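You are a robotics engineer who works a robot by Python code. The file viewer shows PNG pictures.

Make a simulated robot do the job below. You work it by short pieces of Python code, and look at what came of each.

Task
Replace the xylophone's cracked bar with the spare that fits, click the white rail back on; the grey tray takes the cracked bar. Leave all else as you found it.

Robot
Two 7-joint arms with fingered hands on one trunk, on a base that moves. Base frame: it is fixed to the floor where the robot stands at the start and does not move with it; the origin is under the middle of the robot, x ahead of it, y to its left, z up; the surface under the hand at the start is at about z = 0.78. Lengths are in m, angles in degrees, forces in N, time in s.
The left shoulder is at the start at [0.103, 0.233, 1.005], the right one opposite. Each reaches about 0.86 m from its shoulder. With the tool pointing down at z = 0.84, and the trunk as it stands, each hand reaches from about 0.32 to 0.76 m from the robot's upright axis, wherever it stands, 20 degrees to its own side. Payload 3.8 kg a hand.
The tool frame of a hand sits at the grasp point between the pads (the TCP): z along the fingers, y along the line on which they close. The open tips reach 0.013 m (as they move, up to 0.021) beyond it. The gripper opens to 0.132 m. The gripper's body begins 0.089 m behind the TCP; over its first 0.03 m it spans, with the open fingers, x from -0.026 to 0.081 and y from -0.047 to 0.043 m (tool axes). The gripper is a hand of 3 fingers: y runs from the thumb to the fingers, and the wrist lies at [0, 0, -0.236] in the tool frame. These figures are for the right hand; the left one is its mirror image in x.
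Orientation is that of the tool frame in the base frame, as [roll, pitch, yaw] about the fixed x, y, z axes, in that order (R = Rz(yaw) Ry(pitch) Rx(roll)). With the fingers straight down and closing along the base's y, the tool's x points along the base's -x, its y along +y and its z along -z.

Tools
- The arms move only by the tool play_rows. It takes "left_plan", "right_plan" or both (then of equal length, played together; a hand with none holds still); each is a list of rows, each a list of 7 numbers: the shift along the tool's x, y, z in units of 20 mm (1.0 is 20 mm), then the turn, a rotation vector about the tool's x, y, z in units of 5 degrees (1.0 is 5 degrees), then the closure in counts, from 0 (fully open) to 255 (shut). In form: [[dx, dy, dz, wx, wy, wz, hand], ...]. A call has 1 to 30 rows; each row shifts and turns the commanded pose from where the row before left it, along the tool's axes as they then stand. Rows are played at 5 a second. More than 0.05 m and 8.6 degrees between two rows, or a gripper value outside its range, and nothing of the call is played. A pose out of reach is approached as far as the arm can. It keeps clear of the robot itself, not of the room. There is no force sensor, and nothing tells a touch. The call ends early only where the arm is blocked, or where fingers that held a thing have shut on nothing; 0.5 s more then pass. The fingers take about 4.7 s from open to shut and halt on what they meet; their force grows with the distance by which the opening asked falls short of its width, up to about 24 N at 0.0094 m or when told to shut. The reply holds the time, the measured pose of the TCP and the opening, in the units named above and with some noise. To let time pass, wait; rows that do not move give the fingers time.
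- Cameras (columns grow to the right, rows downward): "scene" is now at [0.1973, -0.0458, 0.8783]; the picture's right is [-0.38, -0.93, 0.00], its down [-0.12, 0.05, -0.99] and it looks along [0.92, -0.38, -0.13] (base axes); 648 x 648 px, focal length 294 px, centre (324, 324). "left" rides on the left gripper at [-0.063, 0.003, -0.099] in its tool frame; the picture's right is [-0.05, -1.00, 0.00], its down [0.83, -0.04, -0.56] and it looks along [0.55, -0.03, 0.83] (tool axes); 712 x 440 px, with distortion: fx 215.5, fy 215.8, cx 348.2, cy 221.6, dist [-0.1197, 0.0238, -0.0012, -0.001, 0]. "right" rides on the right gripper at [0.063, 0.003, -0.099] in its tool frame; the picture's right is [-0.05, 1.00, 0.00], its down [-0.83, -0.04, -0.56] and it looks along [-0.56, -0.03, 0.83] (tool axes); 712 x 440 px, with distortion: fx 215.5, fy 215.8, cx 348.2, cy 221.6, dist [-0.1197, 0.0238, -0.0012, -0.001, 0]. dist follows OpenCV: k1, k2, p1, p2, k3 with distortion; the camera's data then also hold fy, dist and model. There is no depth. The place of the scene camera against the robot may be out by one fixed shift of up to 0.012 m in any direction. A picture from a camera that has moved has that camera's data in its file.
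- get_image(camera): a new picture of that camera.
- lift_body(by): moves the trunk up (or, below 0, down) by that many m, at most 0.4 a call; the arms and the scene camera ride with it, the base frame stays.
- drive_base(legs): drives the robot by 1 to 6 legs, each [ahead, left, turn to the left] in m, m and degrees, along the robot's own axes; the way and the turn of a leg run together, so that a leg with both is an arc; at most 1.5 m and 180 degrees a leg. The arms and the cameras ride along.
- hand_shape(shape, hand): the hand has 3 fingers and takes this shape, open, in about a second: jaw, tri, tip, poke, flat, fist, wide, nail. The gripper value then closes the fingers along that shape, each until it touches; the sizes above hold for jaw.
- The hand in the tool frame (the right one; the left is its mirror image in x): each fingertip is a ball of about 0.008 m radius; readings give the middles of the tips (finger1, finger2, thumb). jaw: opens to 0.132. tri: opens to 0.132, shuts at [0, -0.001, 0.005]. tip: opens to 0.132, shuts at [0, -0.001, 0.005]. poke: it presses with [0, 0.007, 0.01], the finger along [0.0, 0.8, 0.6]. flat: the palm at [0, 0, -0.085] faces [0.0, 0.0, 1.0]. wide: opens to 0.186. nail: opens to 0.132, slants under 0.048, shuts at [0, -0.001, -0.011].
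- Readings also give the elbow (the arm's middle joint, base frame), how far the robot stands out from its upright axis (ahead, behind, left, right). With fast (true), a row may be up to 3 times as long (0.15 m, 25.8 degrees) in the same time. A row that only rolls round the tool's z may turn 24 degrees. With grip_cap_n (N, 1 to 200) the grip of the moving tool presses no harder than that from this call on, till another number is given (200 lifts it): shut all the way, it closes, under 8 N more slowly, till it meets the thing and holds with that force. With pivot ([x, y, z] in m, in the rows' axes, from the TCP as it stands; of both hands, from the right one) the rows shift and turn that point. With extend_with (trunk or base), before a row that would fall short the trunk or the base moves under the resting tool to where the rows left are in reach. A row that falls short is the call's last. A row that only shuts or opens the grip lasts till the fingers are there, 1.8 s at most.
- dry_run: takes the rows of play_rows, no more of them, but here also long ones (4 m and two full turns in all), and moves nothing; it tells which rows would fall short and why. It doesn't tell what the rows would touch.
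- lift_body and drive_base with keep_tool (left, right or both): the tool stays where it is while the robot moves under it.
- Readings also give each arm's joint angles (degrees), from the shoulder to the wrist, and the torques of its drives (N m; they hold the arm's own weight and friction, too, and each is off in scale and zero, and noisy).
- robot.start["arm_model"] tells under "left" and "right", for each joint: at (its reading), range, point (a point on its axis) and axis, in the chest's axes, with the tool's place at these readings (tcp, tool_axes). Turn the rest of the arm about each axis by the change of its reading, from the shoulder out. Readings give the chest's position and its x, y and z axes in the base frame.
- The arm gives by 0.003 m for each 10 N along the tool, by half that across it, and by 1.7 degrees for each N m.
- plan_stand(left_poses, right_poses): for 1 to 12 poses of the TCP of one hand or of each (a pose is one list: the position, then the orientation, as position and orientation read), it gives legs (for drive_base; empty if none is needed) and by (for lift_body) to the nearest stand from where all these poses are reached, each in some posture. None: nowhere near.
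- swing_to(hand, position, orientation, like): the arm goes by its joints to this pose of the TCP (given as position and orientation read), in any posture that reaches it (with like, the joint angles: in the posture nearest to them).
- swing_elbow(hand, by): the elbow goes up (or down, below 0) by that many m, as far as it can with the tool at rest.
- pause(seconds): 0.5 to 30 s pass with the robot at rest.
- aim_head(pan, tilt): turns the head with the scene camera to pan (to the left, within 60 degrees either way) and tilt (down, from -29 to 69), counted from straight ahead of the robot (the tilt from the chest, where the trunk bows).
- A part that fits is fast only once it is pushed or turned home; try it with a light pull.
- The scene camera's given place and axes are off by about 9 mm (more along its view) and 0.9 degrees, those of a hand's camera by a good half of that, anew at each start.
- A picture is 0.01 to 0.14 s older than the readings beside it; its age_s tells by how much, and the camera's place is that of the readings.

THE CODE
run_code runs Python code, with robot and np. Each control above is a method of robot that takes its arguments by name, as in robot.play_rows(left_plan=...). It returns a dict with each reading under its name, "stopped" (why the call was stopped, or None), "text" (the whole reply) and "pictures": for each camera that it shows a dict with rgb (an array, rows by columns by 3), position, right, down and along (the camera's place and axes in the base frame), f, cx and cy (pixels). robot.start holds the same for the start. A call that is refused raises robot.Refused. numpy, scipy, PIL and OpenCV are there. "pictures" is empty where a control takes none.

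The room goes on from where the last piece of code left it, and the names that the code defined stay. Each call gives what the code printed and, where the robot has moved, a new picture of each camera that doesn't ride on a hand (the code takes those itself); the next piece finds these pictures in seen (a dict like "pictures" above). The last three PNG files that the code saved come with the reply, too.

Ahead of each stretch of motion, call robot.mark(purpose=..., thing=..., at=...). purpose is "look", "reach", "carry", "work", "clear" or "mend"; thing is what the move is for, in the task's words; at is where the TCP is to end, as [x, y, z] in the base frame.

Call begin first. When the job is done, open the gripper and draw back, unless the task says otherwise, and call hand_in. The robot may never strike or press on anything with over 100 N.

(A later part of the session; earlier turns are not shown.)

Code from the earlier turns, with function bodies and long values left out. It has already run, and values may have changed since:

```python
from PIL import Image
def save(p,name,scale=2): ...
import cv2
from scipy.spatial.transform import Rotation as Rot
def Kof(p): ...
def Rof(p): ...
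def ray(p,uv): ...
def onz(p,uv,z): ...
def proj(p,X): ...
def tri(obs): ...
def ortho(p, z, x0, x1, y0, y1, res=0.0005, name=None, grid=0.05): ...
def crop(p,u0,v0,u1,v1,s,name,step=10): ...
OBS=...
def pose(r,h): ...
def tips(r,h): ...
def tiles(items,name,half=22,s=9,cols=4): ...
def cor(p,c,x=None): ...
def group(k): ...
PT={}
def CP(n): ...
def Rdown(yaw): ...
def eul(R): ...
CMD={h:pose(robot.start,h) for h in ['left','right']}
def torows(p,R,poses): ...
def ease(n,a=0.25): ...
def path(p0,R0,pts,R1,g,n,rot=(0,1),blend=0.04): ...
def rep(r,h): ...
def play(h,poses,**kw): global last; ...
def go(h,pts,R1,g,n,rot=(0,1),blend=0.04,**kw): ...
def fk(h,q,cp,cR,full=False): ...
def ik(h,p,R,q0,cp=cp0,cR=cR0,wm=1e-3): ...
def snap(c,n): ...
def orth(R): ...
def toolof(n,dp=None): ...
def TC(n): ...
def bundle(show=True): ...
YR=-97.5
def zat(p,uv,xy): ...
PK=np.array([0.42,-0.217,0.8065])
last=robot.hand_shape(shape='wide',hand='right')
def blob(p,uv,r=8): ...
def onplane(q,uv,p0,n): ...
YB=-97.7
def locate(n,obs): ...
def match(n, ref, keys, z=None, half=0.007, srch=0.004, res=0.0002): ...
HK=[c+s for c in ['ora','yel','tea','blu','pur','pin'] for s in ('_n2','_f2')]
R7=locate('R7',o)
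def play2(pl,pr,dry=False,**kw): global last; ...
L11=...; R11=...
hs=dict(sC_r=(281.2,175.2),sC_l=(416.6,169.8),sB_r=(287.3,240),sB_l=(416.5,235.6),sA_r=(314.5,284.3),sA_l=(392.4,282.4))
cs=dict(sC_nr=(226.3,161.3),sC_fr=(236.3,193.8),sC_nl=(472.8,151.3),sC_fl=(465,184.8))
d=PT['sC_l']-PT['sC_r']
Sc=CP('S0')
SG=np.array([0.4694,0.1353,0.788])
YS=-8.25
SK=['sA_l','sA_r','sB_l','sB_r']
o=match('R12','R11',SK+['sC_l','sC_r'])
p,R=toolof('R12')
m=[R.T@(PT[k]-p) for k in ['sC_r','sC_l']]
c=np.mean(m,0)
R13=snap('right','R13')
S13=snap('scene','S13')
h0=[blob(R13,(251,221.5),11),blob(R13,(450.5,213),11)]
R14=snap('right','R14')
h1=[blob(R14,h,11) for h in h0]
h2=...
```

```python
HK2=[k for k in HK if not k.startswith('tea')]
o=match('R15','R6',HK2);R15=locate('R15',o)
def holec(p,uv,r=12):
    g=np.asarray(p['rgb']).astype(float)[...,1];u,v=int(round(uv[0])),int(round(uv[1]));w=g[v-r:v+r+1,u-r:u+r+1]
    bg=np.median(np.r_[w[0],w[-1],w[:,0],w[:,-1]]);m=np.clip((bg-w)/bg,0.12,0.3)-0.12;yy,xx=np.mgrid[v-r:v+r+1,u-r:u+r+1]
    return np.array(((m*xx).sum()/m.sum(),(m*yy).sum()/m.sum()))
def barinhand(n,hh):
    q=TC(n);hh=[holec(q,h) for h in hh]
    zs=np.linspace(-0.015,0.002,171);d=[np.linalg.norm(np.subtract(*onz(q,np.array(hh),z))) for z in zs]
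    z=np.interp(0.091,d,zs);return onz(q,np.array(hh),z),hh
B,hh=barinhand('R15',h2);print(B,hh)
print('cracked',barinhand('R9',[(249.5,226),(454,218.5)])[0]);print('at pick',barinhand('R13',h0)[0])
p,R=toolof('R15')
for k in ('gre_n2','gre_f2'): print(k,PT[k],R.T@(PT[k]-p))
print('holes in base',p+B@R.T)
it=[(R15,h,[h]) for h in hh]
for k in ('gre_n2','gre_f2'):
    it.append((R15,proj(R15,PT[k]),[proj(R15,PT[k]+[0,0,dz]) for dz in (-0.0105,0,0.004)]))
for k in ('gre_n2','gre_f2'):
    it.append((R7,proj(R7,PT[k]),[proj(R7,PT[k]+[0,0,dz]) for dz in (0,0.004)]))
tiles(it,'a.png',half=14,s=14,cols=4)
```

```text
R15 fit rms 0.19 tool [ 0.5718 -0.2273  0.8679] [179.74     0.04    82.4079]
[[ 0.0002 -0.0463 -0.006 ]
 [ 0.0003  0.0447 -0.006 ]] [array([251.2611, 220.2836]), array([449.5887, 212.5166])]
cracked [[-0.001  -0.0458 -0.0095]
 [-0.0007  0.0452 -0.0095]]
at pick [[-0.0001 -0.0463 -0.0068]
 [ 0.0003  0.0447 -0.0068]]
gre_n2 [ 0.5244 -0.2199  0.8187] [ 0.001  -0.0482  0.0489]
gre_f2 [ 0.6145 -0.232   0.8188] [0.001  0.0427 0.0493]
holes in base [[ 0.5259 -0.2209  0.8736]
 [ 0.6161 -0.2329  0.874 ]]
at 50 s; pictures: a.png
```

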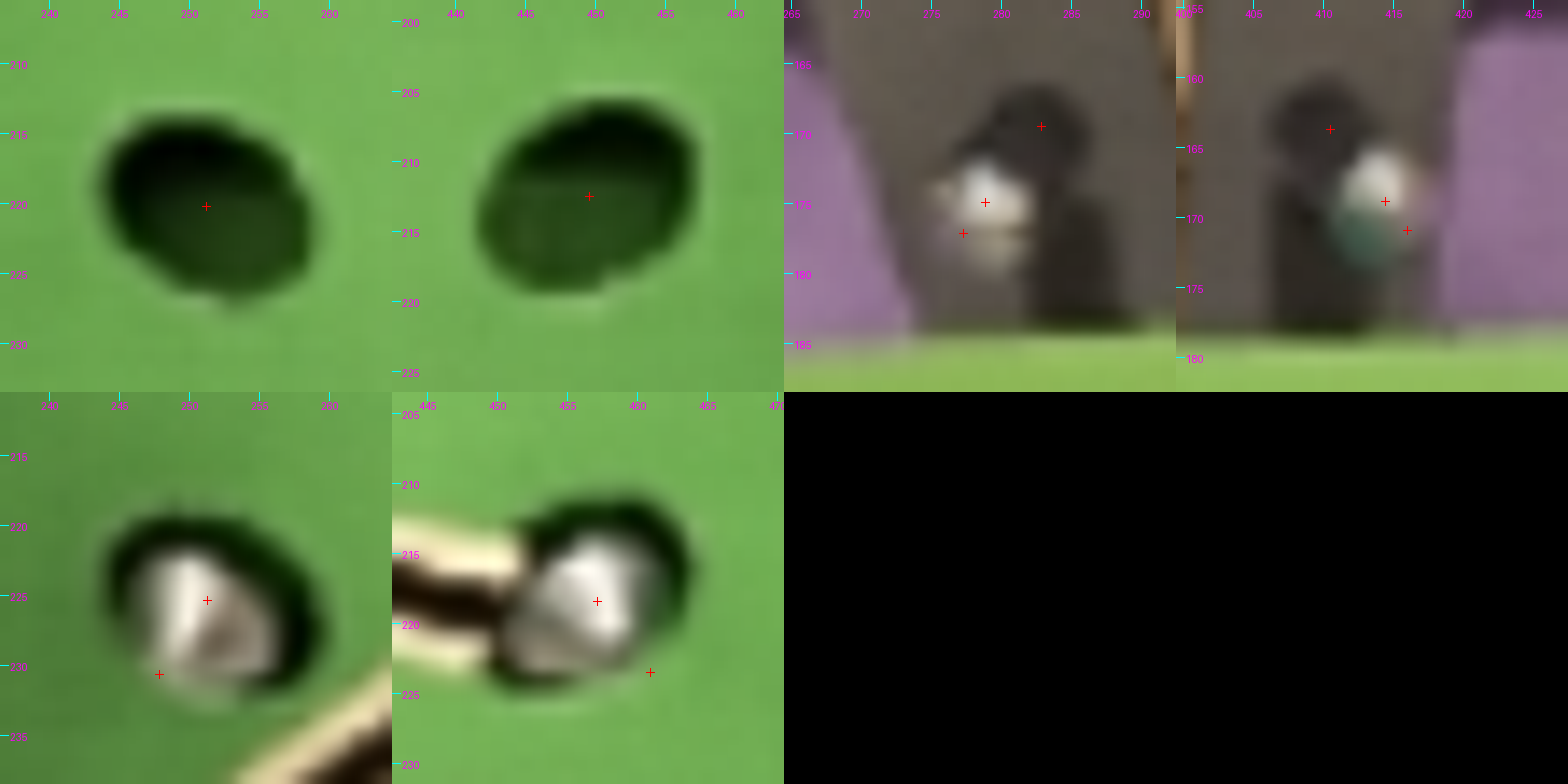

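```python
robot.mark(purpose="carry",thing="spare that fits",at=[0.5688,-0.2253,0.8115])
go('right',[[0.5688,-0.2253,0.8285]],None,None,7)
R16=snap('right','R16');o=match('R16','R6',HK);R16=locate('R16',o)
B,hh=barinhand('R16',hh);print(B,hh);B=onz(TC('R16'),np.array(hh),B[0,2]-0.0006)
p,R=toolof('R16');W=p+B@R.T;PINS=np.array([PT['gre_n2'],PT['gre_f2']])+[-0.0003,0,0]
print('pins - holes',PINS-W)
save(R16,'a.png');S16=snap('scene','S16');crop(S16,290,280,410,370,9,'b.png')
```

```text
t 51.8 stopped None | right [0.5708, -0.227, 0.8279] [179.8, -0.1, 82.4] w 0.1627 
 tips [[0.0112, 0.0886, -0.0041], [-0.012, 0.0896, -0.0055], [-0.0003, -0.0905, -0.0049]] 
 q [125.2, 71.5, -84.0, 92.8, 102.0, -87.7, 56.2] tau [14.15, 1.64, 6.74, -1.76, 0.03, 0.03, -0.34] 
 elbow [0.3528, -0.4303, 1.0692] chest [0.0558, -0.0001, 0.9954] base [0.0003, -0.0038, 0.1]
 cmd [ 0.5688 -0.2253  0.8285] [180.    0.   82.3]
R16 fit rms 0.15 tool [ 0.57   -0.2268  0.8282] [179.7741  -0.0233  82.455 ]
[[ 0.0002 -0.0464 -0.0059]
 [ 0.0003  0.0446 -0.0059]] [array([251.1767, 220.2011]), array([449.4607, 212.5008])]
pins - holes [[-0.0003  0.0002 -0.0158]
 [ 0.0003 -0.     -0.0162]]
at 52 s; pictures: scene, a.png, b.png
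```

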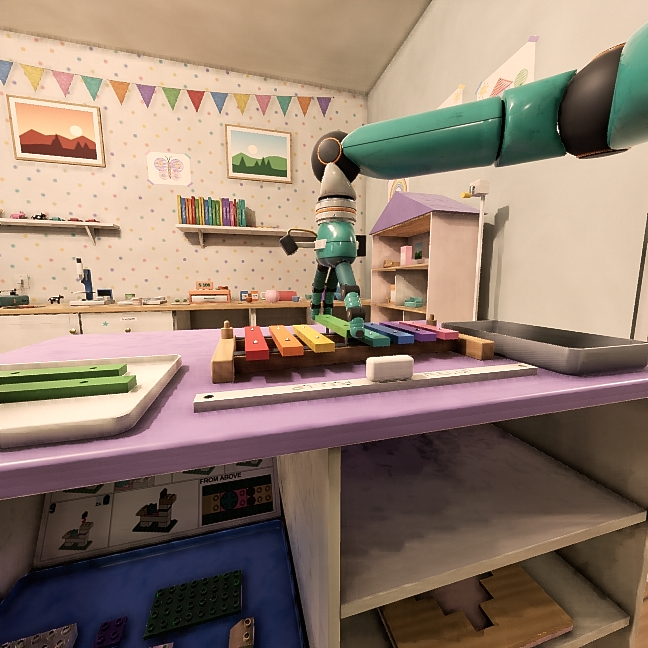

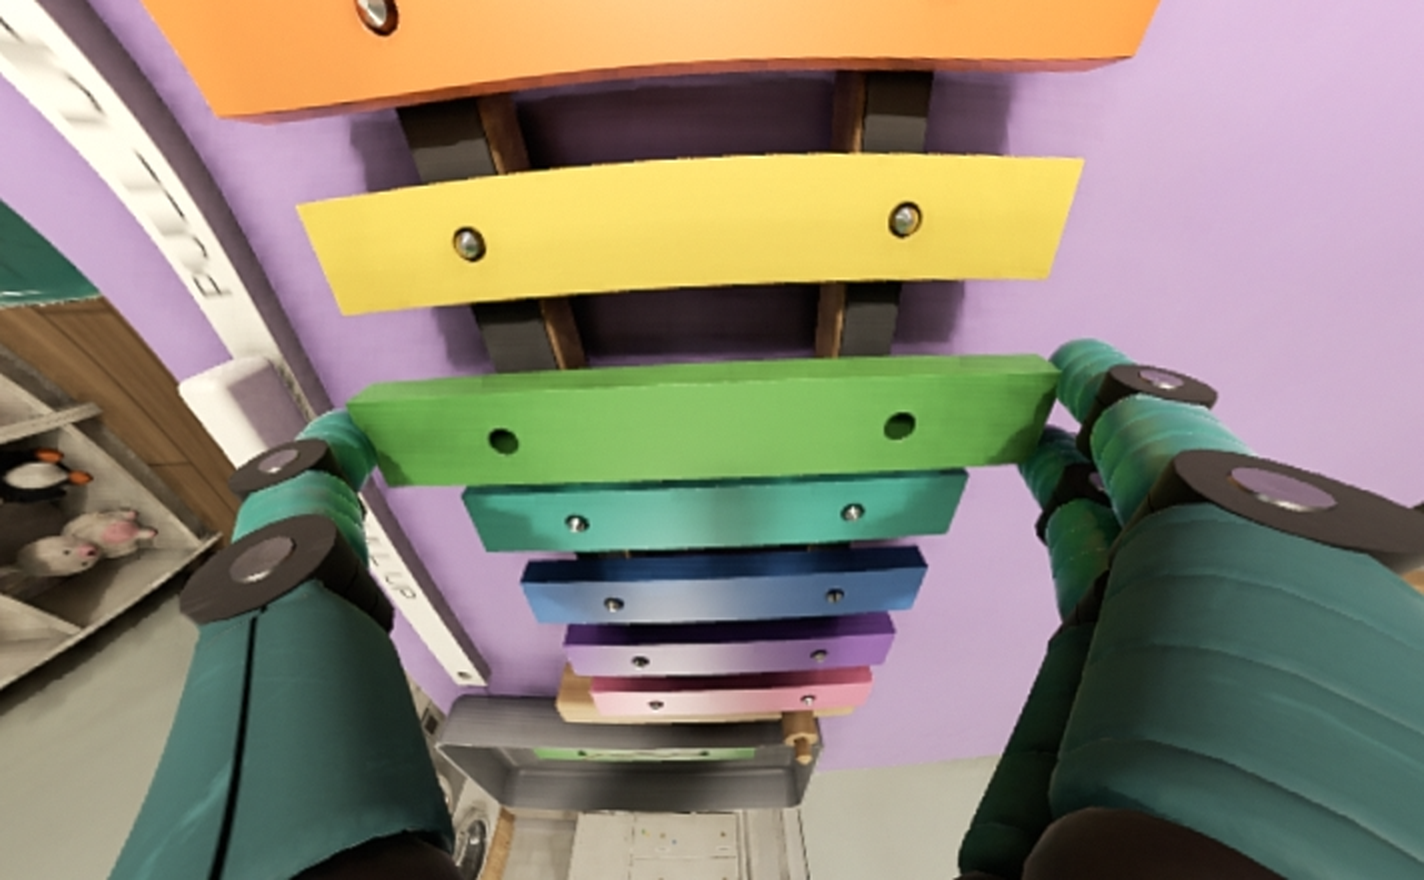

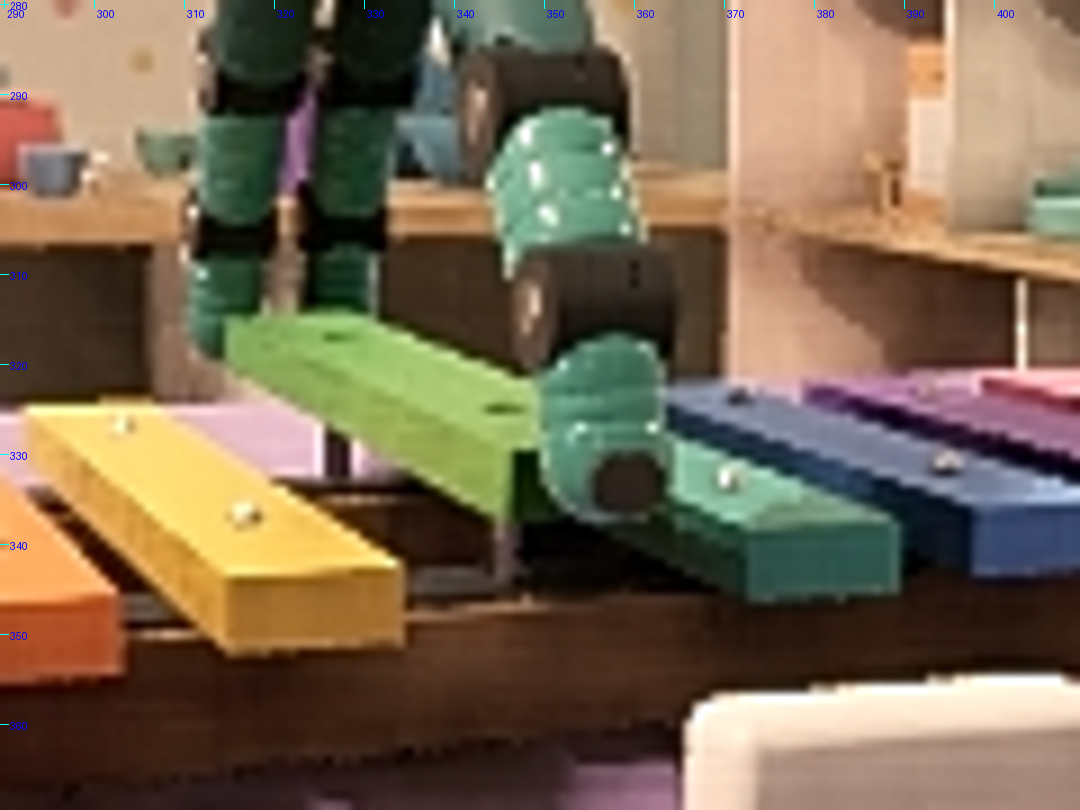

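```python
go('right',[[0.5688,-0.2252,0.8122]],None,None,7)
R17=snap('right','R17');o=match('R17','R6',HK);R17=locate('R17',o)
save(R17,'a.png');S17=snap('scene','S17');crop(S17,290,280,410,370,9,'b.png')
```

```text
t 53.4 stopped None | right [0.5705, -0.2253, 0.812] [179.8, -0.1, 82.4] w 0.1628 
 tips [[0.0117, 0.0882, -0.0044], [-0.012, 0.0896, -0.0055], [-0.0003, -0.0905, -0.0049]] 
 q [123.5, 71.3, -84.2, 93.5, 100.9, -86.0, 56.6] tau [13.09, 1.42, 6.33, -2.03, 0.14, 0.09, -0.38] 
 elbow [0.3544, -0.4324, 1.0624] chest [0.0557, 0.0, 0.9955] base [0.0003, -0.0038, 0.1]
 cmd [ 0.5688 -0.2252  0.8122] [180.    0.   82.3]
R17 fit rms 0.25 tool [ 0.5694 -0.2264  0.8123] [179.7395   0.0371  82.4788]
at 53 s; pictures: scene, a.png, b.png
```

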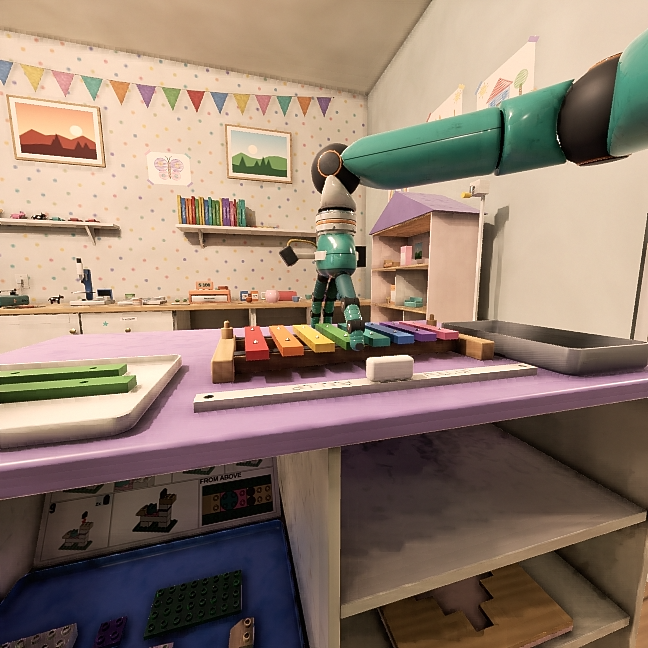

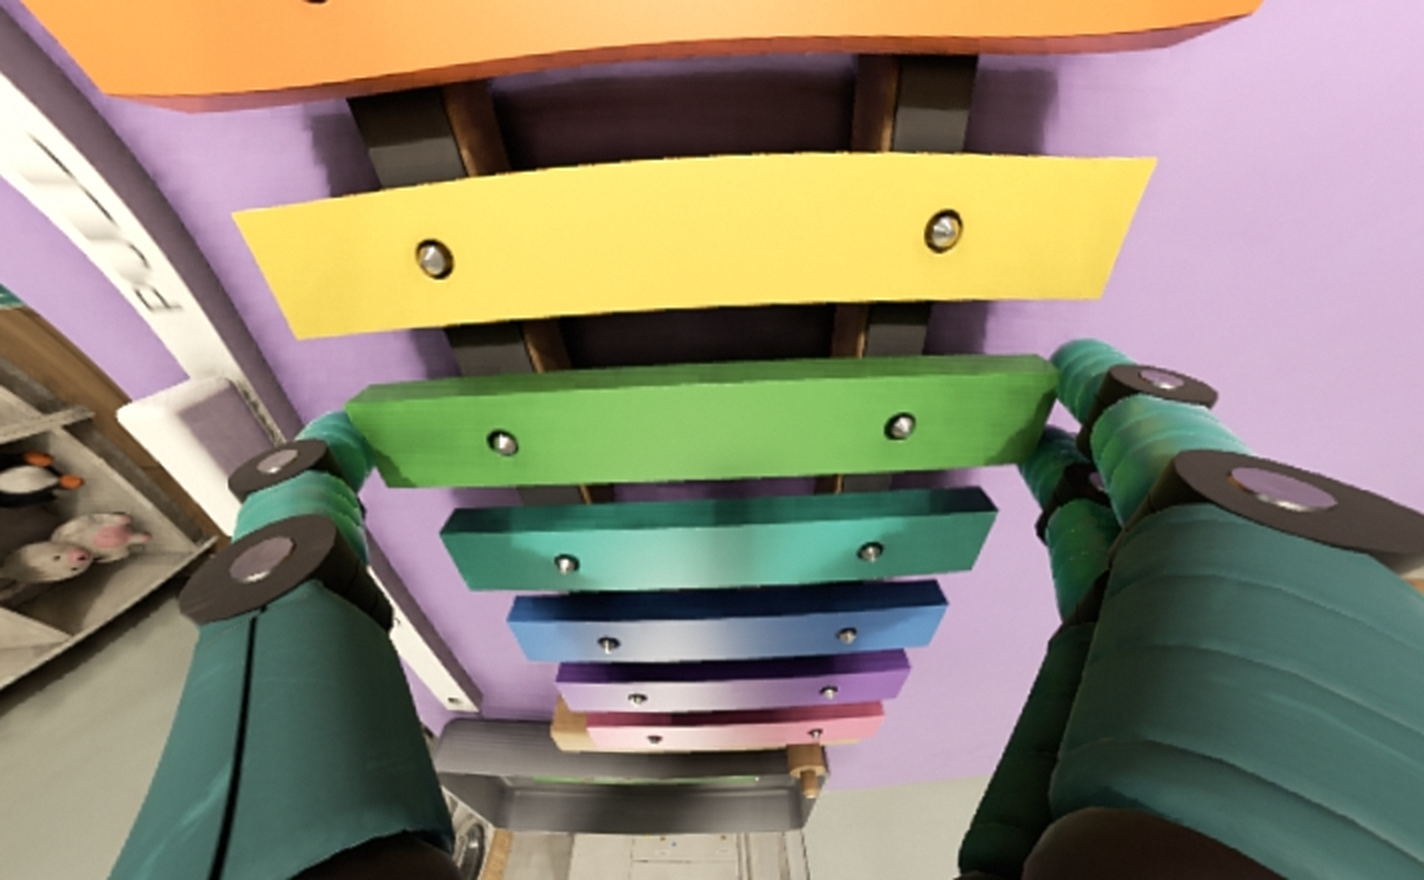

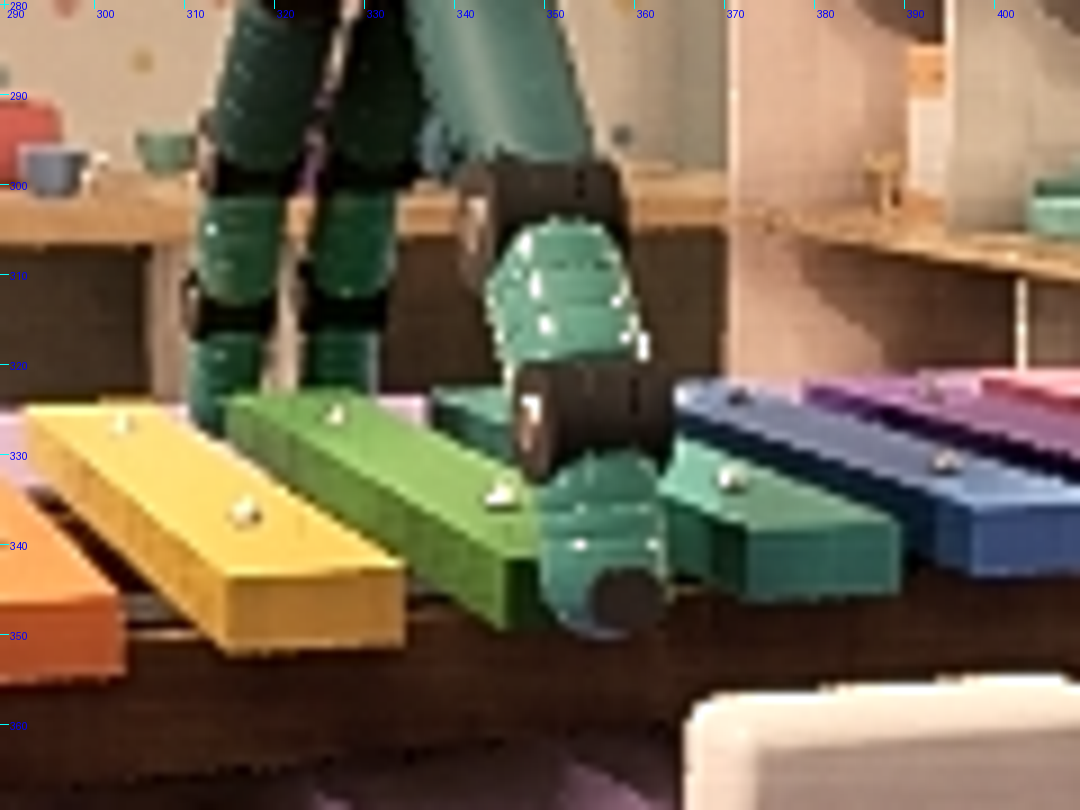

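```python
p,R=CMD['right']
robot.mark(purpose="clear",thing="spare that fits",at=p.tolist())
play('right',[(p,R,5)])
robot.mark(purpose="reach",thing="white rail",at=PK.tolist())
go('right',[[p[0],p[1],0.862],[PK[0],PK[1],0.862],PK+[-0.0005,0.0005,0.022]],Rdown(YR),lambda s:5 if s<0.17 else 204,22,blend=0.025,grip_cap_n=200)
R18=snap('right','R18');save(R18,'a.png');S18=snap('scene','S18');crop(S18,180,280,560,430,4,'b.png')
```

```text
t 54.9 stopped None | right [0.5704, -0.2261, 0.8113] [179.9, 0.0, 82.4] w 0.1812 
 tips [[0.0117, 0.099, -0.0121], [-0.0117, 0.0988, -0.0107], [0.0006, -0.1009, -0.014]] 
 q [123.4, 71.3, -84.2, 93.4, 100.9, -86.0, 56.5] tau [14.44, 2.44, 6.89, -1.77, 0.08, -0.01, -0.35] 
 elbow [0.3517, -0.4321, 1.0616] chest [0.0558, 0.0, 0.9954] base [0.0003, -0.0038, 0.1]
 cmd [ 0.5688 -0.2252  0.8122] [180.    0.   82.3]
t 59.6 stopped None | right [0.4212, -0.217, 0.8289] [179.9, 0.0, 82.4] w 0.0369 
 tips [[0.0128, 0.0255, 0.0059], [-0.0122, 0.0255, 0.0046], [0.0, -0.028, 0.0046]] 
 q [126.1, 86.3, -81.8, 128.5, 104.0, -84.9, 77.3] tau [9.73, 0.38, 5.79, -2.56, 0.1, -0.01, -0.33] 
 elbow [0.2885, -0.4855, 1.0833] chest [0.0557, 0.0, 0.9958] base [0.0003, -0.0038, 0.1]
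 cmd [ 0.4195 -0.2165  0.8285] [180.    0.   82.5]
at 60 s; pictures: scene, a.png, b.png
```

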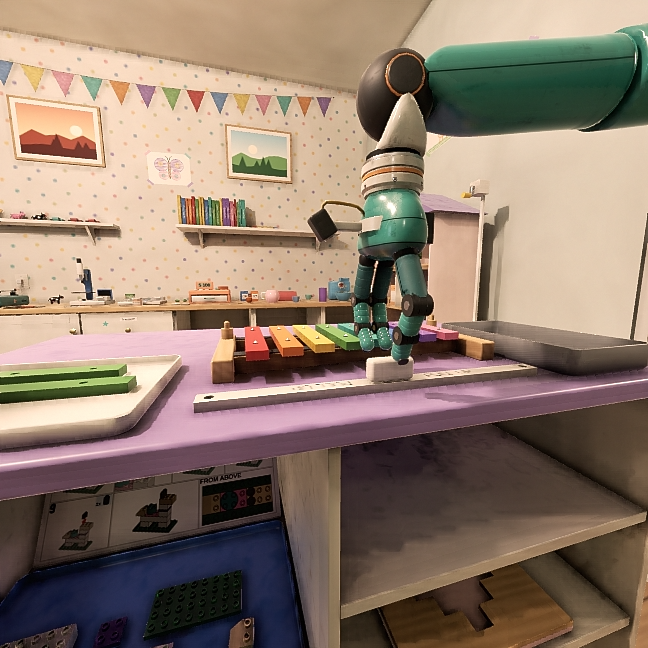

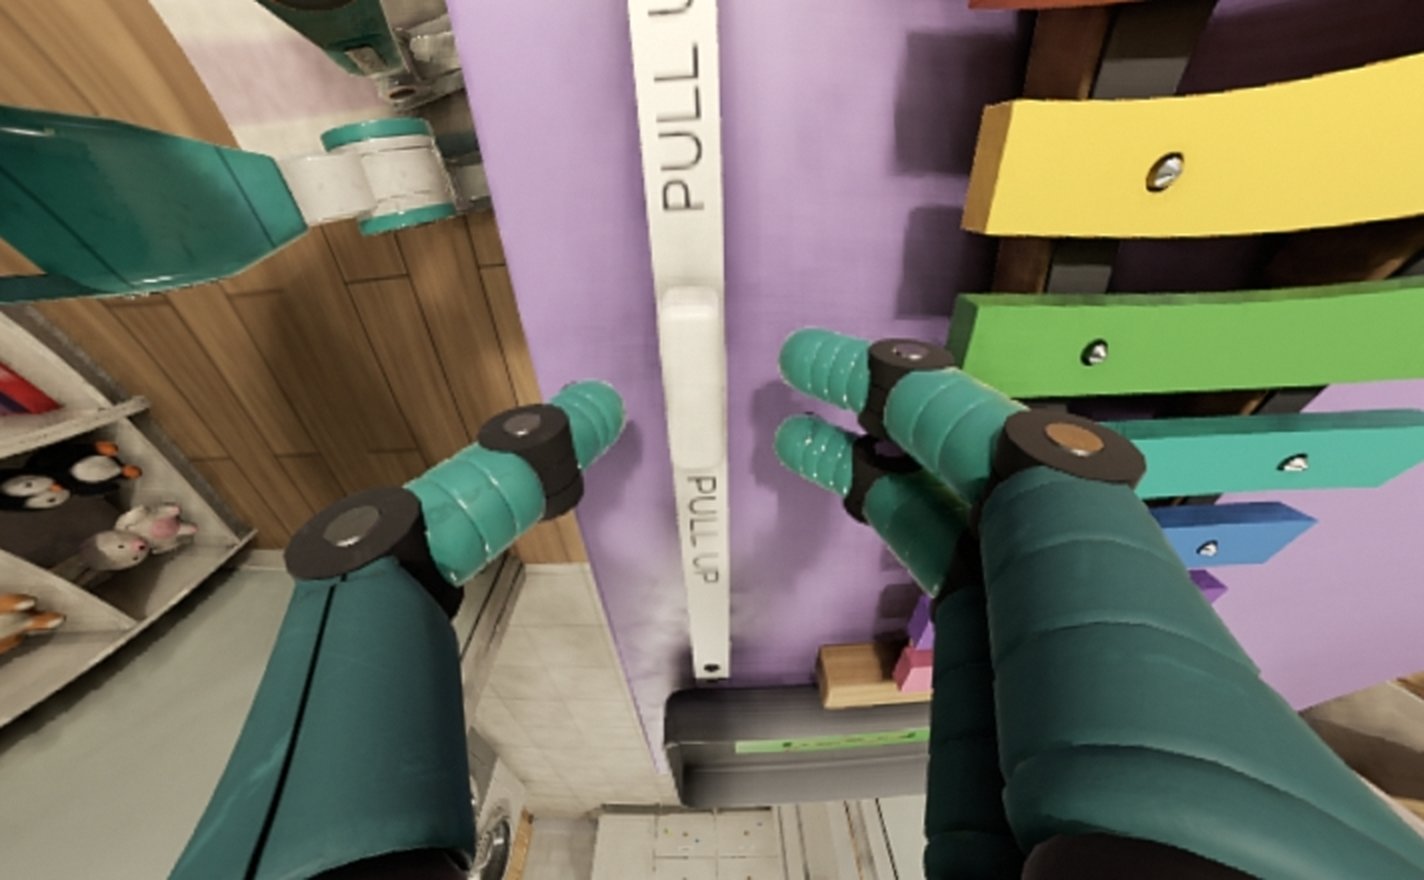

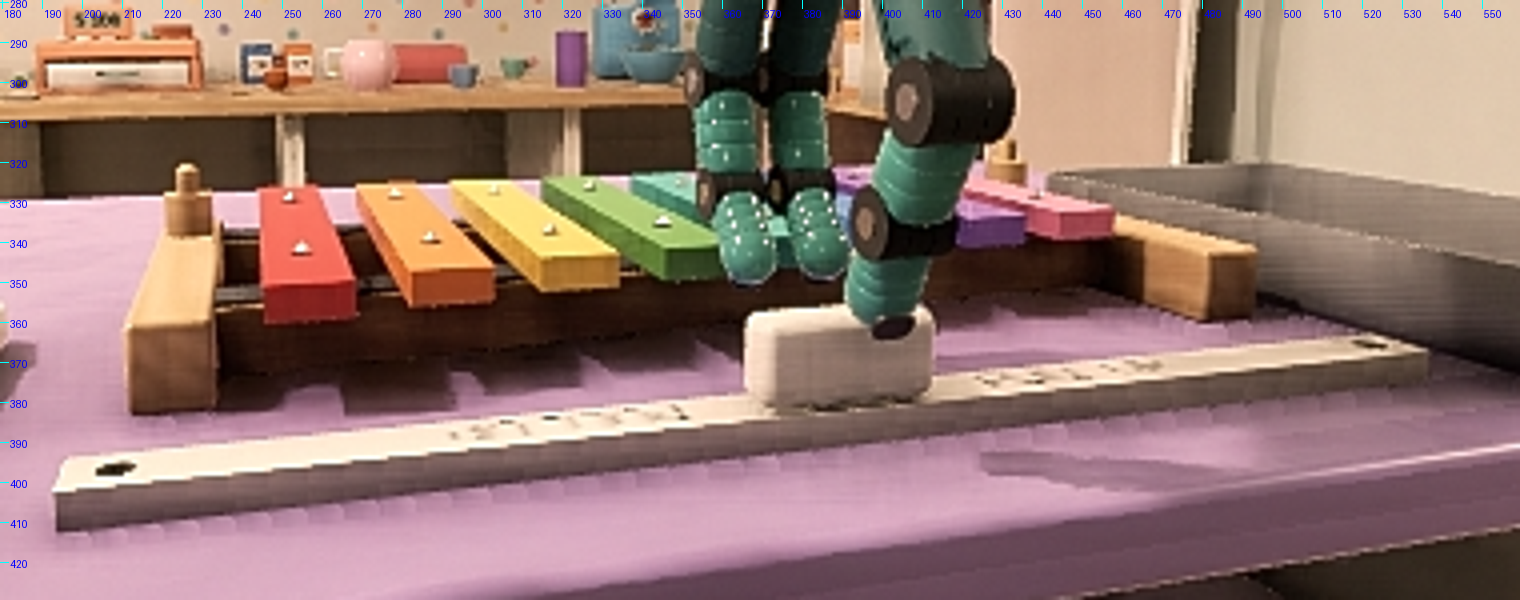

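```python
from scipy.ndimage import map_coordinates,gaussian_filter
def railview(n,z,res=0.0003):
    return ortho(TC(n),z,-0.21,0.11,-0.02,0.02,res)
def railcmp(items,name):
    ims=[]
    for n,z in items:
        im=np.ascontiguousarray(np.rot90(railview(n,z,0.0002)));im[100,::4]=(255,0,0)
        for x in (0.1,0.05,0,-0.05,-0.1,-0.15,-0.182): im[::4,int(round((0.11-x)/0.0002))]=(255,0,0)
        ims.append(im)
    Image.fromarray(np.vstack(ims)).save(name)
def railshift(n,z,ref='R3',z0=0.0178):
    out=[]
    for x0,x1 in ((0.046,0.085),(-0.105,-0.06),(-0.192,-0.172)):
        res=0.0001;A=ortho(TC(ref),z0,x0,x1,-0.009,0.009,res);Bm=ortho(TC(n),z,x0-0.005,x1+0.005,-0.014,0.014,res)
        m=cv2.matchTemplate(Bm,A,cv2.TM_CCOEFF_NORMED);i,j=np.unravel_index(m.argmax(),m.shape)
        out.append(((x0+x1)/2,round(5-i*.1,2),round(5-j*.1,2),round(float(m.max()),2)))
    return np.array(out)
o=match('R18','R6',['yel_n2','tea_f2','blu_f2']);print(o.keys());R18=locate('R18',o)
print(railshift('R4',0.0178));print(railshift('R5',0.0178,'R4'));print(railshift('R18',0.040,'R4'))
railcmp([('R3',.0178),('R4',.0178),('R5',.0178),('R18',.040)],'a.png')
```

```text
dict_keys(['yel_n2'])
R18 fit rms 0.03 tool [ 0.4196 -0.2173  0.8282] [179.9129   0.0647  82.4377]
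[[ 0.0655  0.     -0.2     1.    ]
 [-0.0825 -0.1     0.      0.98  ]
 [-0.182  -0.5     0.5     0.93  ]]
[[ 0.0655  0.     -0.3     0.95  ]
 [-0.0825 -0.3    -0.1     0.8   ]
 [-0.182  -2.8     0.      0.99  ]]
[[ 0.0655  5.     -1.4     0.62  ]
 [-0.0825  1.5    -1.6     0.74  ]
 [-0.182   2.6    -1.7     0.98  ]]
at 60 s; pictures: a.png
```

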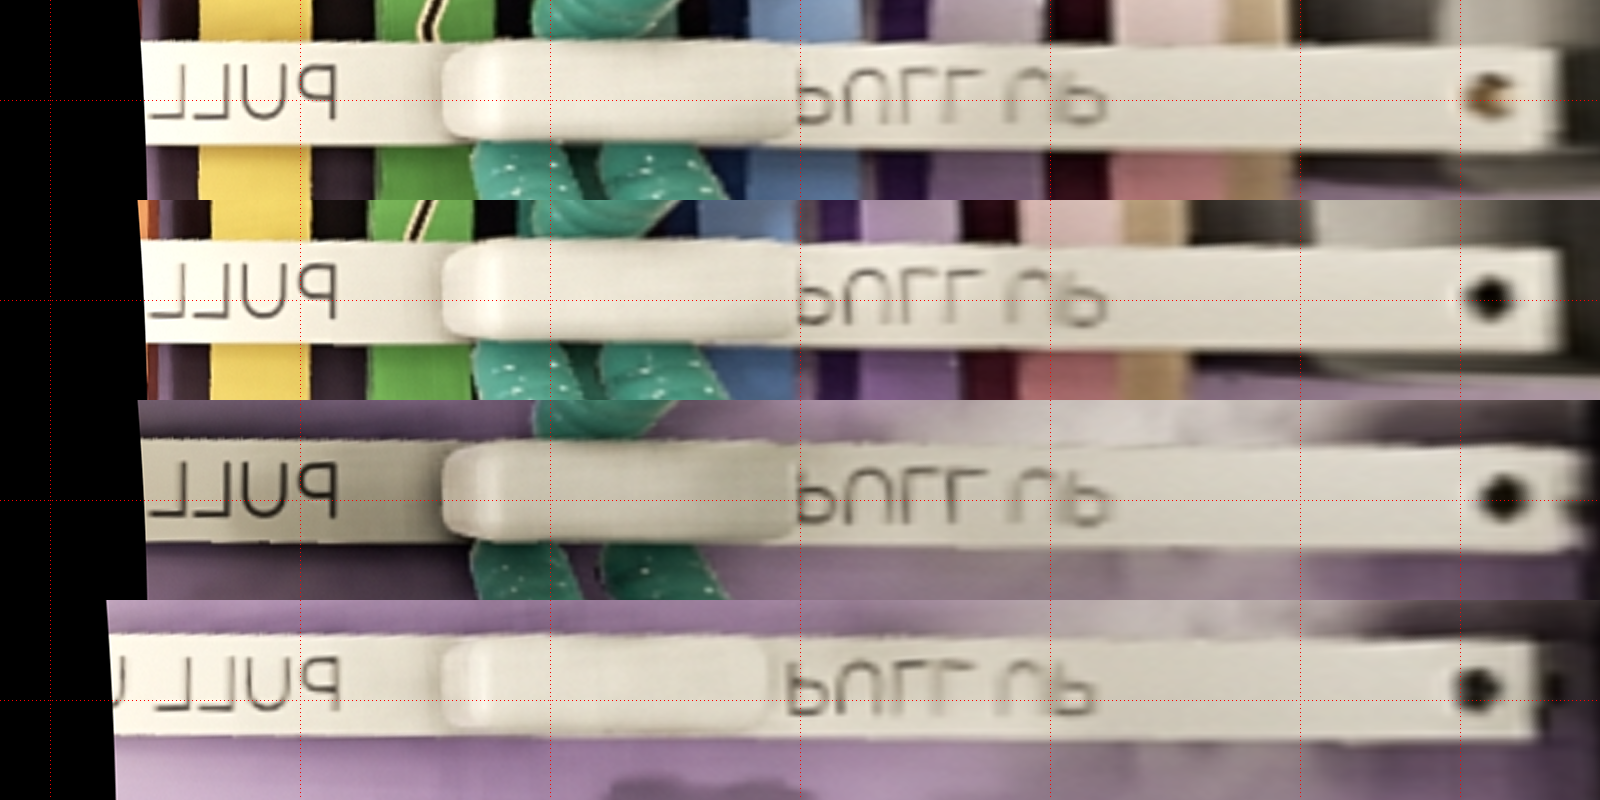

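```python
PK2=np.array([0.4183,-0.2172,0.8062])
robot.mark(purpose="reach",thing="white rail",at=PK2.tolist())
ps=path(*CMD['right'],[PK2],Rdown(YR),lambda s:204+int(12*s),5)
play('right',ps+[(*ps[-1][:2],255)]*3)
R19=snap('right','R19');save(R19,'b.png',1.5);S19=snap('scene','S19')
print(railshift('R19',0.0178,'R4'));railcmp([('R3',.0178),('R4',.0178),('R19',.0178)],'a.png')
```

```text
t 62.6 stopped None | right [0.4198, -0.2168, 0.8061] [179.8, 0.0, 82.4] w 0.0135 
 tips [[0.012, 0.0143, 0.0051], [-0.012, 0.0149, 0.0046], [-0.0004, -0.0119, 0.0035]] 
 q [124.9, 86.0, -84.9, 129.6, 100.9, -81.7, 77.9] tau [10.12, 0.42, 5.73, -1.74, 0.13, -0.04, -0.35] 
 elbow [0.2912, -0.485, 1.0812] chest [0.0571, -0.0007, 0.9961] base [0.0003, -0.0038, 0.1]
 cmd [ 0.4183 -0.2172  0.8062] [180.    0.   82.5]
[[ 0.0655 -0.1     1.4     0.99  ]
 [-0.0825  0.9     1.2     0.85  ]
 [-0.182   0.7     1.1     0.97  ]]
at 63 s; pictures: scene, b.png, a.png
```

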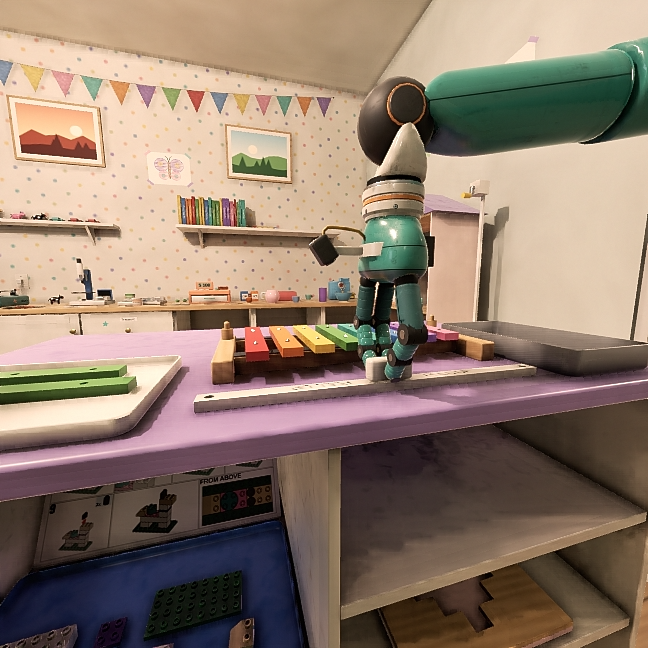

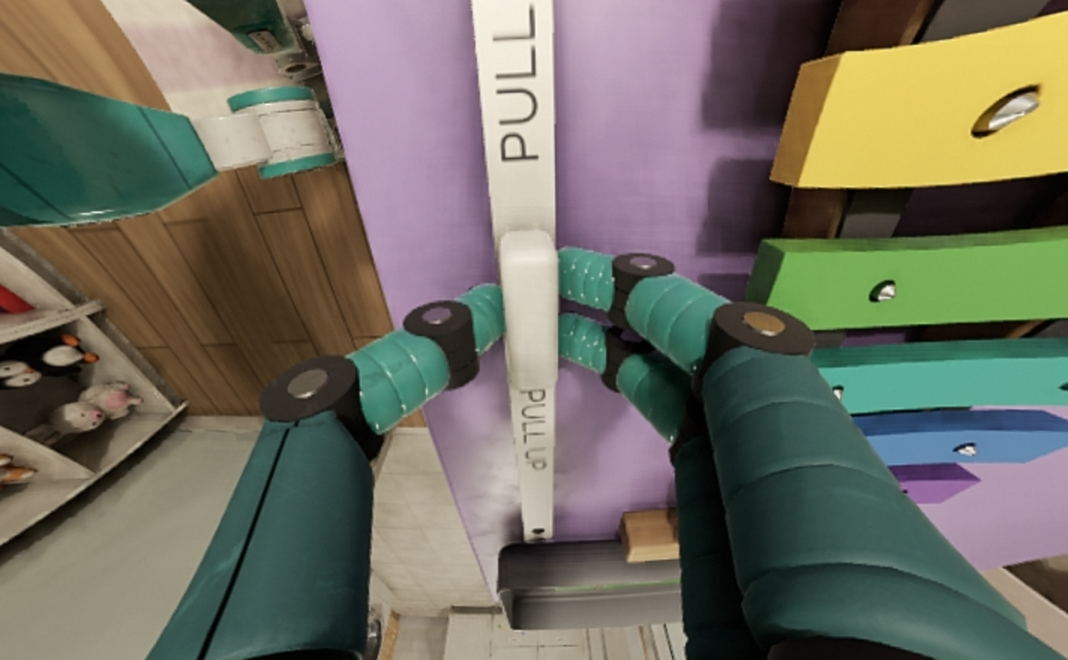

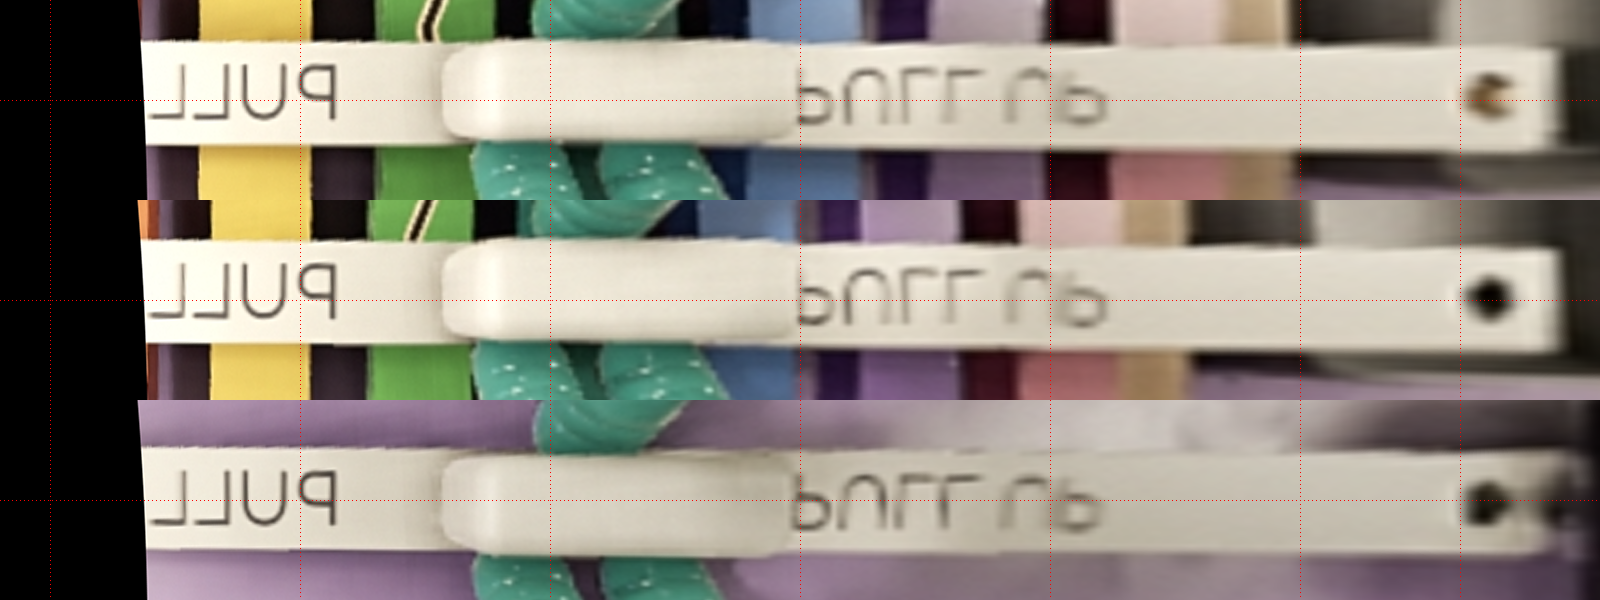

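```python
OK_=['yel_n','gre_n','tea_n','pur_n','pin_n']
o=match('R3','R2',OK_+['yel_nl','yel_nr','yel_fl','yel_fr','gre_nr']);print(list(o));R3=locate('R3',o)
ks=[c+'_n' for c in ['red','ora','yel','gre','tea','blu','pur','pin']]+['gre_nl','gre_nr','gre_fl','gre_fr']
A=np.array([PT[k][:2] for k in ks]+[PT['postL'][:2]]);Bn=np.array([PT[k+'2'][:2] for k in ks]+[PT['pegL'][:2]])
a=A-A.mean(0);b=Bn-Bn.mean(0);th=np.arctan2((a[:,0]*b[:,1]-a[:,1]*b[:,0]).sum(),(a*b).sum());Rz=Rot.from_euler('z',th).as_matrix()
mv=lambda X:Rz@(X-np.r_[A.mean(0),0])+np.r_[Bn.mean(0),0]
print('shift',Bn.mean(0)-A.mean(0),np.degrees(th));print(mv(PT['postL']),PT['pegL'],mv(PT['postR']),PT['pegR'])
p3,Rt3=toolof('R3');SEAT=(mv(p3),Rz@Rt3);print('seat',SEAT[0],eul(SEAT[1]))
HV=np.array([SEAT[0][0]-0.0015,SEAT[0][1]+0.0012,0.866]);YR2=eul(SEAT[1])[2]-180
robot.mark(purpose="carry",thing="white rail",at=[HV[0],HV[1],0.8495])
go('right',[[PK2[0],PK2[1],0.88],[HV[0],HV[1],0.88],HV],Rdown(YR2),255,19,blend=0.025)
R20=snap('right','R20');S20=snap('scene','S20');L20=snap('left','L20')
NK=[c+'_n2' for c in ['ora','yel','tea','blu','pur','pin']]
o=match('R20','R6',NK);print(list(o));R20=locate('R20',o)
print(railshift('R20',0.0178,'R3'));railcmp([('R3',.0178),('R4',.0178),('R20',.0178)],'a.png')
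save(R20,'b.png');crop(S20,200,280,500,390,5,'c.png')
```

```text
['yel_n', 'gre_n', 'tea_n', 'pur_n', 'pin_n', 'yel_nl', 'yel_nr', 'yel_fl', 'yel_fr', 'gre_nr']
R3 fit rms 0.15 tool [ 0.6105 -0.2499  0.8488] [-179.8673    0.1465   82.3208]
shift [ 0.0019 -0.001 ] 0.10316403938979732
[ 0.6349 -0.0718  0.8339] [ 0.6343 -0.0712  0.8343] [ 0.5882 -0.4315  0.8338] [ 0.5884 -0.432   0.8335]
seat [ 0.6125 -0.2507  0.8488] [-179.8673    0.1465   82.424 ]
t 66.7 stopped None | right [0.6126, -0.2492, 0.8661] [179.9, -0.1, 82.5] w 0.0135 
 tips [[0.012, 0.0143, 0.0051], [-0.0121, 0.0139, 0.0052], [0.0002, -0.0127, 0.0027]] 
 q [128.6, 68.1, -84.3, 78.2, 103.6, -92.7, 46.0] tau [15.31, 2.18, 6.65, -1.61, -0.01, 0.05, -0.3] 
 elbow [0.3647, -0.4142, 1.0798] chest [0.0566, 0.0004, 0.9945] base [0.0003, -0.0038, 0.1]
 cmd [ 0.611  -0.2495  0.866 ] [180.      0.     82.424]
['yel_n2', 'tea_n2', 'pur_n2', 'pin_n2']
R20 fit rms 0.22 tool [ 0.6121 -0.2502  0.8661] [-179.9863    0.0938   82.4908]
[[ 0.0655 -0.1     1.      0.99  ]
 [-0.0825  1.1     1.1     0.92  ]
 [-0.182   1.9     1.2     0.95  ]]
at 67 s; pictures: scene, a.png, b.png, c.png
```

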